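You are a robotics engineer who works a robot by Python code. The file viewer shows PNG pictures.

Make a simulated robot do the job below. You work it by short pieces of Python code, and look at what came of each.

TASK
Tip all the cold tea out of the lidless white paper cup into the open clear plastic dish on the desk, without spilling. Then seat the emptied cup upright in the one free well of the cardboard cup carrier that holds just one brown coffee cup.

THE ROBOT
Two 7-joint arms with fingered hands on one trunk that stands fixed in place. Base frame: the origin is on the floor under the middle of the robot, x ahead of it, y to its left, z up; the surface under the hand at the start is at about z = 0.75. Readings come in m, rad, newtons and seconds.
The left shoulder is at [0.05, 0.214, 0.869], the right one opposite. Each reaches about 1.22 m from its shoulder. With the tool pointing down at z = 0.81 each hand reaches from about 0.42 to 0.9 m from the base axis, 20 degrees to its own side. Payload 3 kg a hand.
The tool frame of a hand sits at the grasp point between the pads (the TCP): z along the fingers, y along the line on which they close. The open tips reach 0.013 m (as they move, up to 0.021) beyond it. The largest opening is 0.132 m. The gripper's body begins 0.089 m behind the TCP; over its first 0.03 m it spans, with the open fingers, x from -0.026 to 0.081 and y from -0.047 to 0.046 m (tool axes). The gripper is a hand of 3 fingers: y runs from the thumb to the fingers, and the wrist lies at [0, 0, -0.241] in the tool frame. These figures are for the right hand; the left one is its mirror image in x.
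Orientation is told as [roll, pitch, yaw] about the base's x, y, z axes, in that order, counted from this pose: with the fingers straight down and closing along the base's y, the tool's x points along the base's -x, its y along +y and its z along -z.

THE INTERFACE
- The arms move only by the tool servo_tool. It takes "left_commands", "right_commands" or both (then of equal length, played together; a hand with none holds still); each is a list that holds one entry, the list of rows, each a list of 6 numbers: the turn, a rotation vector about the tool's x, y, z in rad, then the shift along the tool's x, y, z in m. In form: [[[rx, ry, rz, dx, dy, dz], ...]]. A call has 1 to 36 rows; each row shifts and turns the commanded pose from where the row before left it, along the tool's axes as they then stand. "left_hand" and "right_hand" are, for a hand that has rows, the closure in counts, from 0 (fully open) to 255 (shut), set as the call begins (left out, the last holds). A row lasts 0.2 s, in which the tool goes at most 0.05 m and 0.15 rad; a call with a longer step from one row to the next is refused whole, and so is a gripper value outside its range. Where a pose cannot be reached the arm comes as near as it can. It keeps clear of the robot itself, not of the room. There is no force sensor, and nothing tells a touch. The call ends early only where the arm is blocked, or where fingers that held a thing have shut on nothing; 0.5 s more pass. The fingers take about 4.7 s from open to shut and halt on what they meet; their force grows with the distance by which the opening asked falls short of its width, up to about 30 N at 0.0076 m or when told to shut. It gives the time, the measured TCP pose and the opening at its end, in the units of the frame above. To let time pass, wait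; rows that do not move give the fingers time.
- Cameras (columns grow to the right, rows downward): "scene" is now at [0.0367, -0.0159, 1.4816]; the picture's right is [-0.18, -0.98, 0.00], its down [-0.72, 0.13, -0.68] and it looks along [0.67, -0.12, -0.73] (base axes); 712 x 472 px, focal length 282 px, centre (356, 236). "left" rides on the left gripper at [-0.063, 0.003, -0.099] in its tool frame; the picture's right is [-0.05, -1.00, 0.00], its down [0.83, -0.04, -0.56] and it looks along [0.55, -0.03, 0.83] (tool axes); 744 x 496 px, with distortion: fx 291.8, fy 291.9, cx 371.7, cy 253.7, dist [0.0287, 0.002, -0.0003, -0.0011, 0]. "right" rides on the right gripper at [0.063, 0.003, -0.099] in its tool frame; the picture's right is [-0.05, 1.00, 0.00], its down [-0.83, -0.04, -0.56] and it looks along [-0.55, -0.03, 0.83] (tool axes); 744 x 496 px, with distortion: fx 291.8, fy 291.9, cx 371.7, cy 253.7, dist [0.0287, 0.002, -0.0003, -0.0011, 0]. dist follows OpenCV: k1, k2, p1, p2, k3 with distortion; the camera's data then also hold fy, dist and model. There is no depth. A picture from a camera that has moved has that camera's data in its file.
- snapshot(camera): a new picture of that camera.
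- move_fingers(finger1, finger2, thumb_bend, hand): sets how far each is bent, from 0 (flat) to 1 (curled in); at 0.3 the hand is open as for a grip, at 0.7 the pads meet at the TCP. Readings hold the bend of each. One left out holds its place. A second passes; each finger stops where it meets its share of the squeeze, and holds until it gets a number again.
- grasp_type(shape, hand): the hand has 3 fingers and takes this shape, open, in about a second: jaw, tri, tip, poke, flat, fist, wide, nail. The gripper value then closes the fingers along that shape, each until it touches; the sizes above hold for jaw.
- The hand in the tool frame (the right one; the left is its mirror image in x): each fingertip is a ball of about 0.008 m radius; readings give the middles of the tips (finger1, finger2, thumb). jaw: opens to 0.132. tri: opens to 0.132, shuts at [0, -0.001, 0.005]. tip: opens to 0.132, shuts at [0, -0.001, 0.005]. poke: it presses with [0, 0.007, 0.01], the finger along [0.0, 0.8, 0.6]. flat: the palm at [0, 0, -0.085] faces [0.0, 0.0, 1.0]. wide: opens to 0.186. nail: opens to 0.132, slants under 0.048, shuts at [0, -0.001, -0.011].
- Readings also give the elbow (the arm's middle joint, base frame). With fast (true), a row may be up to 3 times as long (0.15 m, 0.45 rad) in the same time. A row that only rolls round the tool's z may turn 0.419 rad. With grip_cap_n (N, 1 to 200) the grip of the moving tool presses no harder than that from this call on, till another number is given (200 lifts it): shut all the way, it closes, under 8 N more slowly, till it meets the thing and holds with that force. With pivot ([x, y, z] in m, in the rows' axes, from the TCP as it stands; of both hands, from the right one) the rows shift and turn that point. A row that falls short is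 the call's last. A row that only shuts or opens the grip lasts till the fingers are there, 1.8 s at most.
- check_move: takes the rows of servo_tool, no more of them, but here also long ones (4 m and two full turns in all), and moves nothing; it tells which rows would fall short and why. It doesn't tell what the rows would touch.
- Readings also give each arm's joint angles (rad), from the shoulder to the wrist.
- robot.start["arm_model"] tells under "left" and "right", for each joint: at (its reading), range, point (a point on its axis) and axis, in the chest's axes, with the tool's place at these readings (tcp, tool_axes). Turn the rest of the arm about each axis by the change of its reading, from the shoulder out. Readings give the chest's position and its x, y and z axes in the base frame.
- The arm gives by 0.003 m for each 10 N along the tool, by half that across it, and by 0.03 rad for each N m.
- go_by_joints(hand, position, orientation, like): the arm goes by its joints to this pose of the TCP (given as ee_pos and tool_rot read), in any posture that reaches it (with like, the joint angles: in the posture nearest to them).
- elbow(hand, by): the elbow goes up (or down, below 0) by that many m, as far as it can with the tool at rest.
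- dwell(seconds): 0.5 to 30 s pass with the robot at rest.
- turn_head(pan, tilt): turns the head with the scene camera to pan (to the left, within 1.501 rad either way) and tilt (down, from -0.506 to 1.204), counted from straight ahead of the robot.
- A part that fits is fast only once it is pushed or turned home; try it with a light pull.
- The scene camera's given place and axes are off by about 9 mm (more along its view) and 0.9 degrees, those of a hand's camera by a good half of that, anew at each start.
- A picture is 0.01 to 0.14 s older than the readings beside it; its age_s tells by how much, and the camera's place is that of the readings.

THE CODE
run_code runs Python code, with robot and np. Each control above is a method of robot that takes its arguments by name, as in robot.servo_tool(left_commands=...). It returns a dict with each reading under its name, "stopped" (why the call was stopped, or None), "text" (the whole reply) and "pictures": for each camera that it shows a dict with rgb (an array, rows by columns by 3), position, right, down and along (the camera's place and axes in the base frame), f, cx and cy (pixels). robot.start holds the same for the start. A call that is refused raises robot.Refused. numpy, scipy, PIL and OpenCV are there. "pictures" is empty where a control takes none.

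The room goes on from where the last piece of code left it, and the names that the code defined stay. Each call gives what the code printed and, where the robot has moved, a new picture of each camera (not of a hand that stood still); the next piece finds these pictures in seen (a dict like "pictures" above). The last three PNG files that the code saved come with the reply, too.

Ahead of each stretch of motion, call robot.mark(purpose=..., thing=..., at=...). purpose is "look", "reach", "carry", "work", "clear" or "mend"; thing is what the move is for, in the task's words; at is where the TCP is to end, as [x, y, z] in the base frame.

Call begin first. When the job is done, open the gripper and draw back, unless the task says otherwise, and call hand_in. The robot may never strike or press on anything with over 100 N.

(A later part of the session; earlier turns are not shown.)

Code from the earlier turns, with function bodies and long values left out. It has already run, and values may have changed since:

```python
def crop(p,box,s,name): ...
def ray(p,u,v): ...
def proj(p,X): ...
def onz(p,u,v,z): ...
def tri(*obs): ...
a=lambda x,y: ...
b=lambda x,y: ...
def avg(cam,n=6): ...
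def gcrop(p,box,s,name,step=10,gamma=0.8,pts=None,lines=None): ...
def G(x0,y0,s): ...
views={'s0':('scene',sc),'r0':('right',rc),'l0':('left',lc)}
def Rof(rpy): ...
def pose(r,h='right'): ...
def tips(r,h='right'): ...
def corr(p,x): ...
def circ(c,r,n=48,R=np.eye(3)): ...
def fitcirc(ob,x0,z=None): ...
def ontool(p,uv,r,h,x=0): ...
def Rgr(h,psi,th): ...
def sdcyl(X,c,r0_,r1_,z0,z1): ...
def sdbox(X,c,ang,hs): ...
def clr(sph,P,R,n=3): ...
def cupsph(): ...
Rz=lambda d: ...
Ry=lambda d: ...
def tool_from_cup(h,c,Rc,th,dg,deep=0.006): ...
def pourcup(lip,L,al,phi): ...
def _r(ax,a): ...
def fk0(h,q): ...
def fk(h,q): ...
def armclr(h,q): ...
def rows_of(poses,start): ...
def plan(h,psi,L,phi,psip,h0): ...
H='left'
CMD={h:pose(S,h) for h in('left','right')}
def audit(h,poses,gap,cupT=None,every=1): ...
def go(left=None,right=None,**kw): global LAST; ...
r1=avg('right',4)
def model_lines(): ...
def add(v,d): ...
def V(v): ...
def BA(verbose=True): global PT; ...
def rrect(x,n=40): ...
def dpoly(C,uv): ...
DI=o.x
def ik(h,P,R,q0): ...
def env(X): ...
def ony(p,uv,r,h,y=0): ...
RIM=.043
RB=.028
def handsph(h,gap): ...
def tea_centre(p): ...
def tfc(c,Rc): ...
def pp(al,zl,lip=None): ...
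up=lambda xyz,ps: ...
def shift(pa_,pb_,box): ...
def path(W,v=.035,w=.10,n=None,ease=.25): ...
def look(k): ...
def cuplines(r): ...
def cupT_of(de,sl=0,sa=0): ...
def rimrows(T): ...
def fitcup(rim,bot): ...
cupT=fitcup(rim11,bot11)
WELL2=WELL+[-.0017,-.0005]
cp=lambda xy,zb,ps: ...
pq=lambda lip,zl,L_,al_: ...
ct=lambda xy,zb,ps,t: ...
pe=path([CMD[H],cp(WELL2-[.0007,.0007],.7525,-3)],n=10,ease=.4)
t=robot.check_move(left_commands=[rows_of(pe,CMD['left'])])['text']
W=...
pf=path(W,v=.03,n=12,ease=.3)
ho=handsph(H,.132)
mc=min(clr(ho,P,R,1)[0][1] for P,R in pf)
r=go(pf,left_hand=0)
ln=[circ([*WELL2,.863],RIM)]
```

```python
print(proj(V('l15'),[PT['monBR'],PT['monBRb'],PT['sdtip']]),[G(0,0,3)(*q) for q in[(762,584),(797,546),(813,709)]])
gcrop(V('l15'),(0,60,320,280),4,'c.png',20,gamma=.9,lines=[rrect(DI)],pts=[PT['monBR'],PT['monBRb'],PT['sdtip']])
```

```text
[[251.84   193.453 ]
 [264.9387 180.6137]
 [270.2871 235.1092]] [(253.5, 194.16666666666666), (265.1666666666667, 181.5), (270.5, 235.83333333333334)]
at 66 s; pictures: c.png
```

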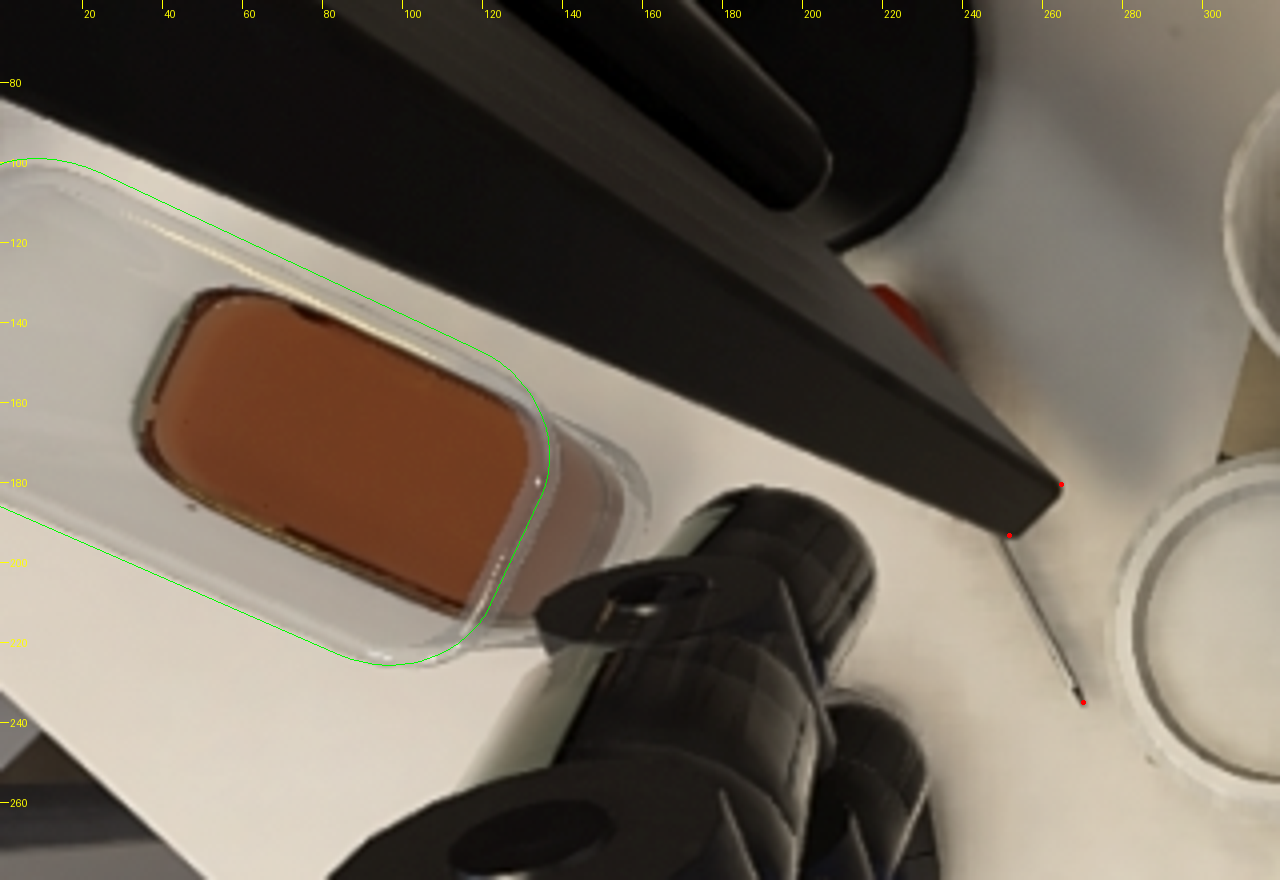

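Request:
hand_in()

```text
Handed in.
```

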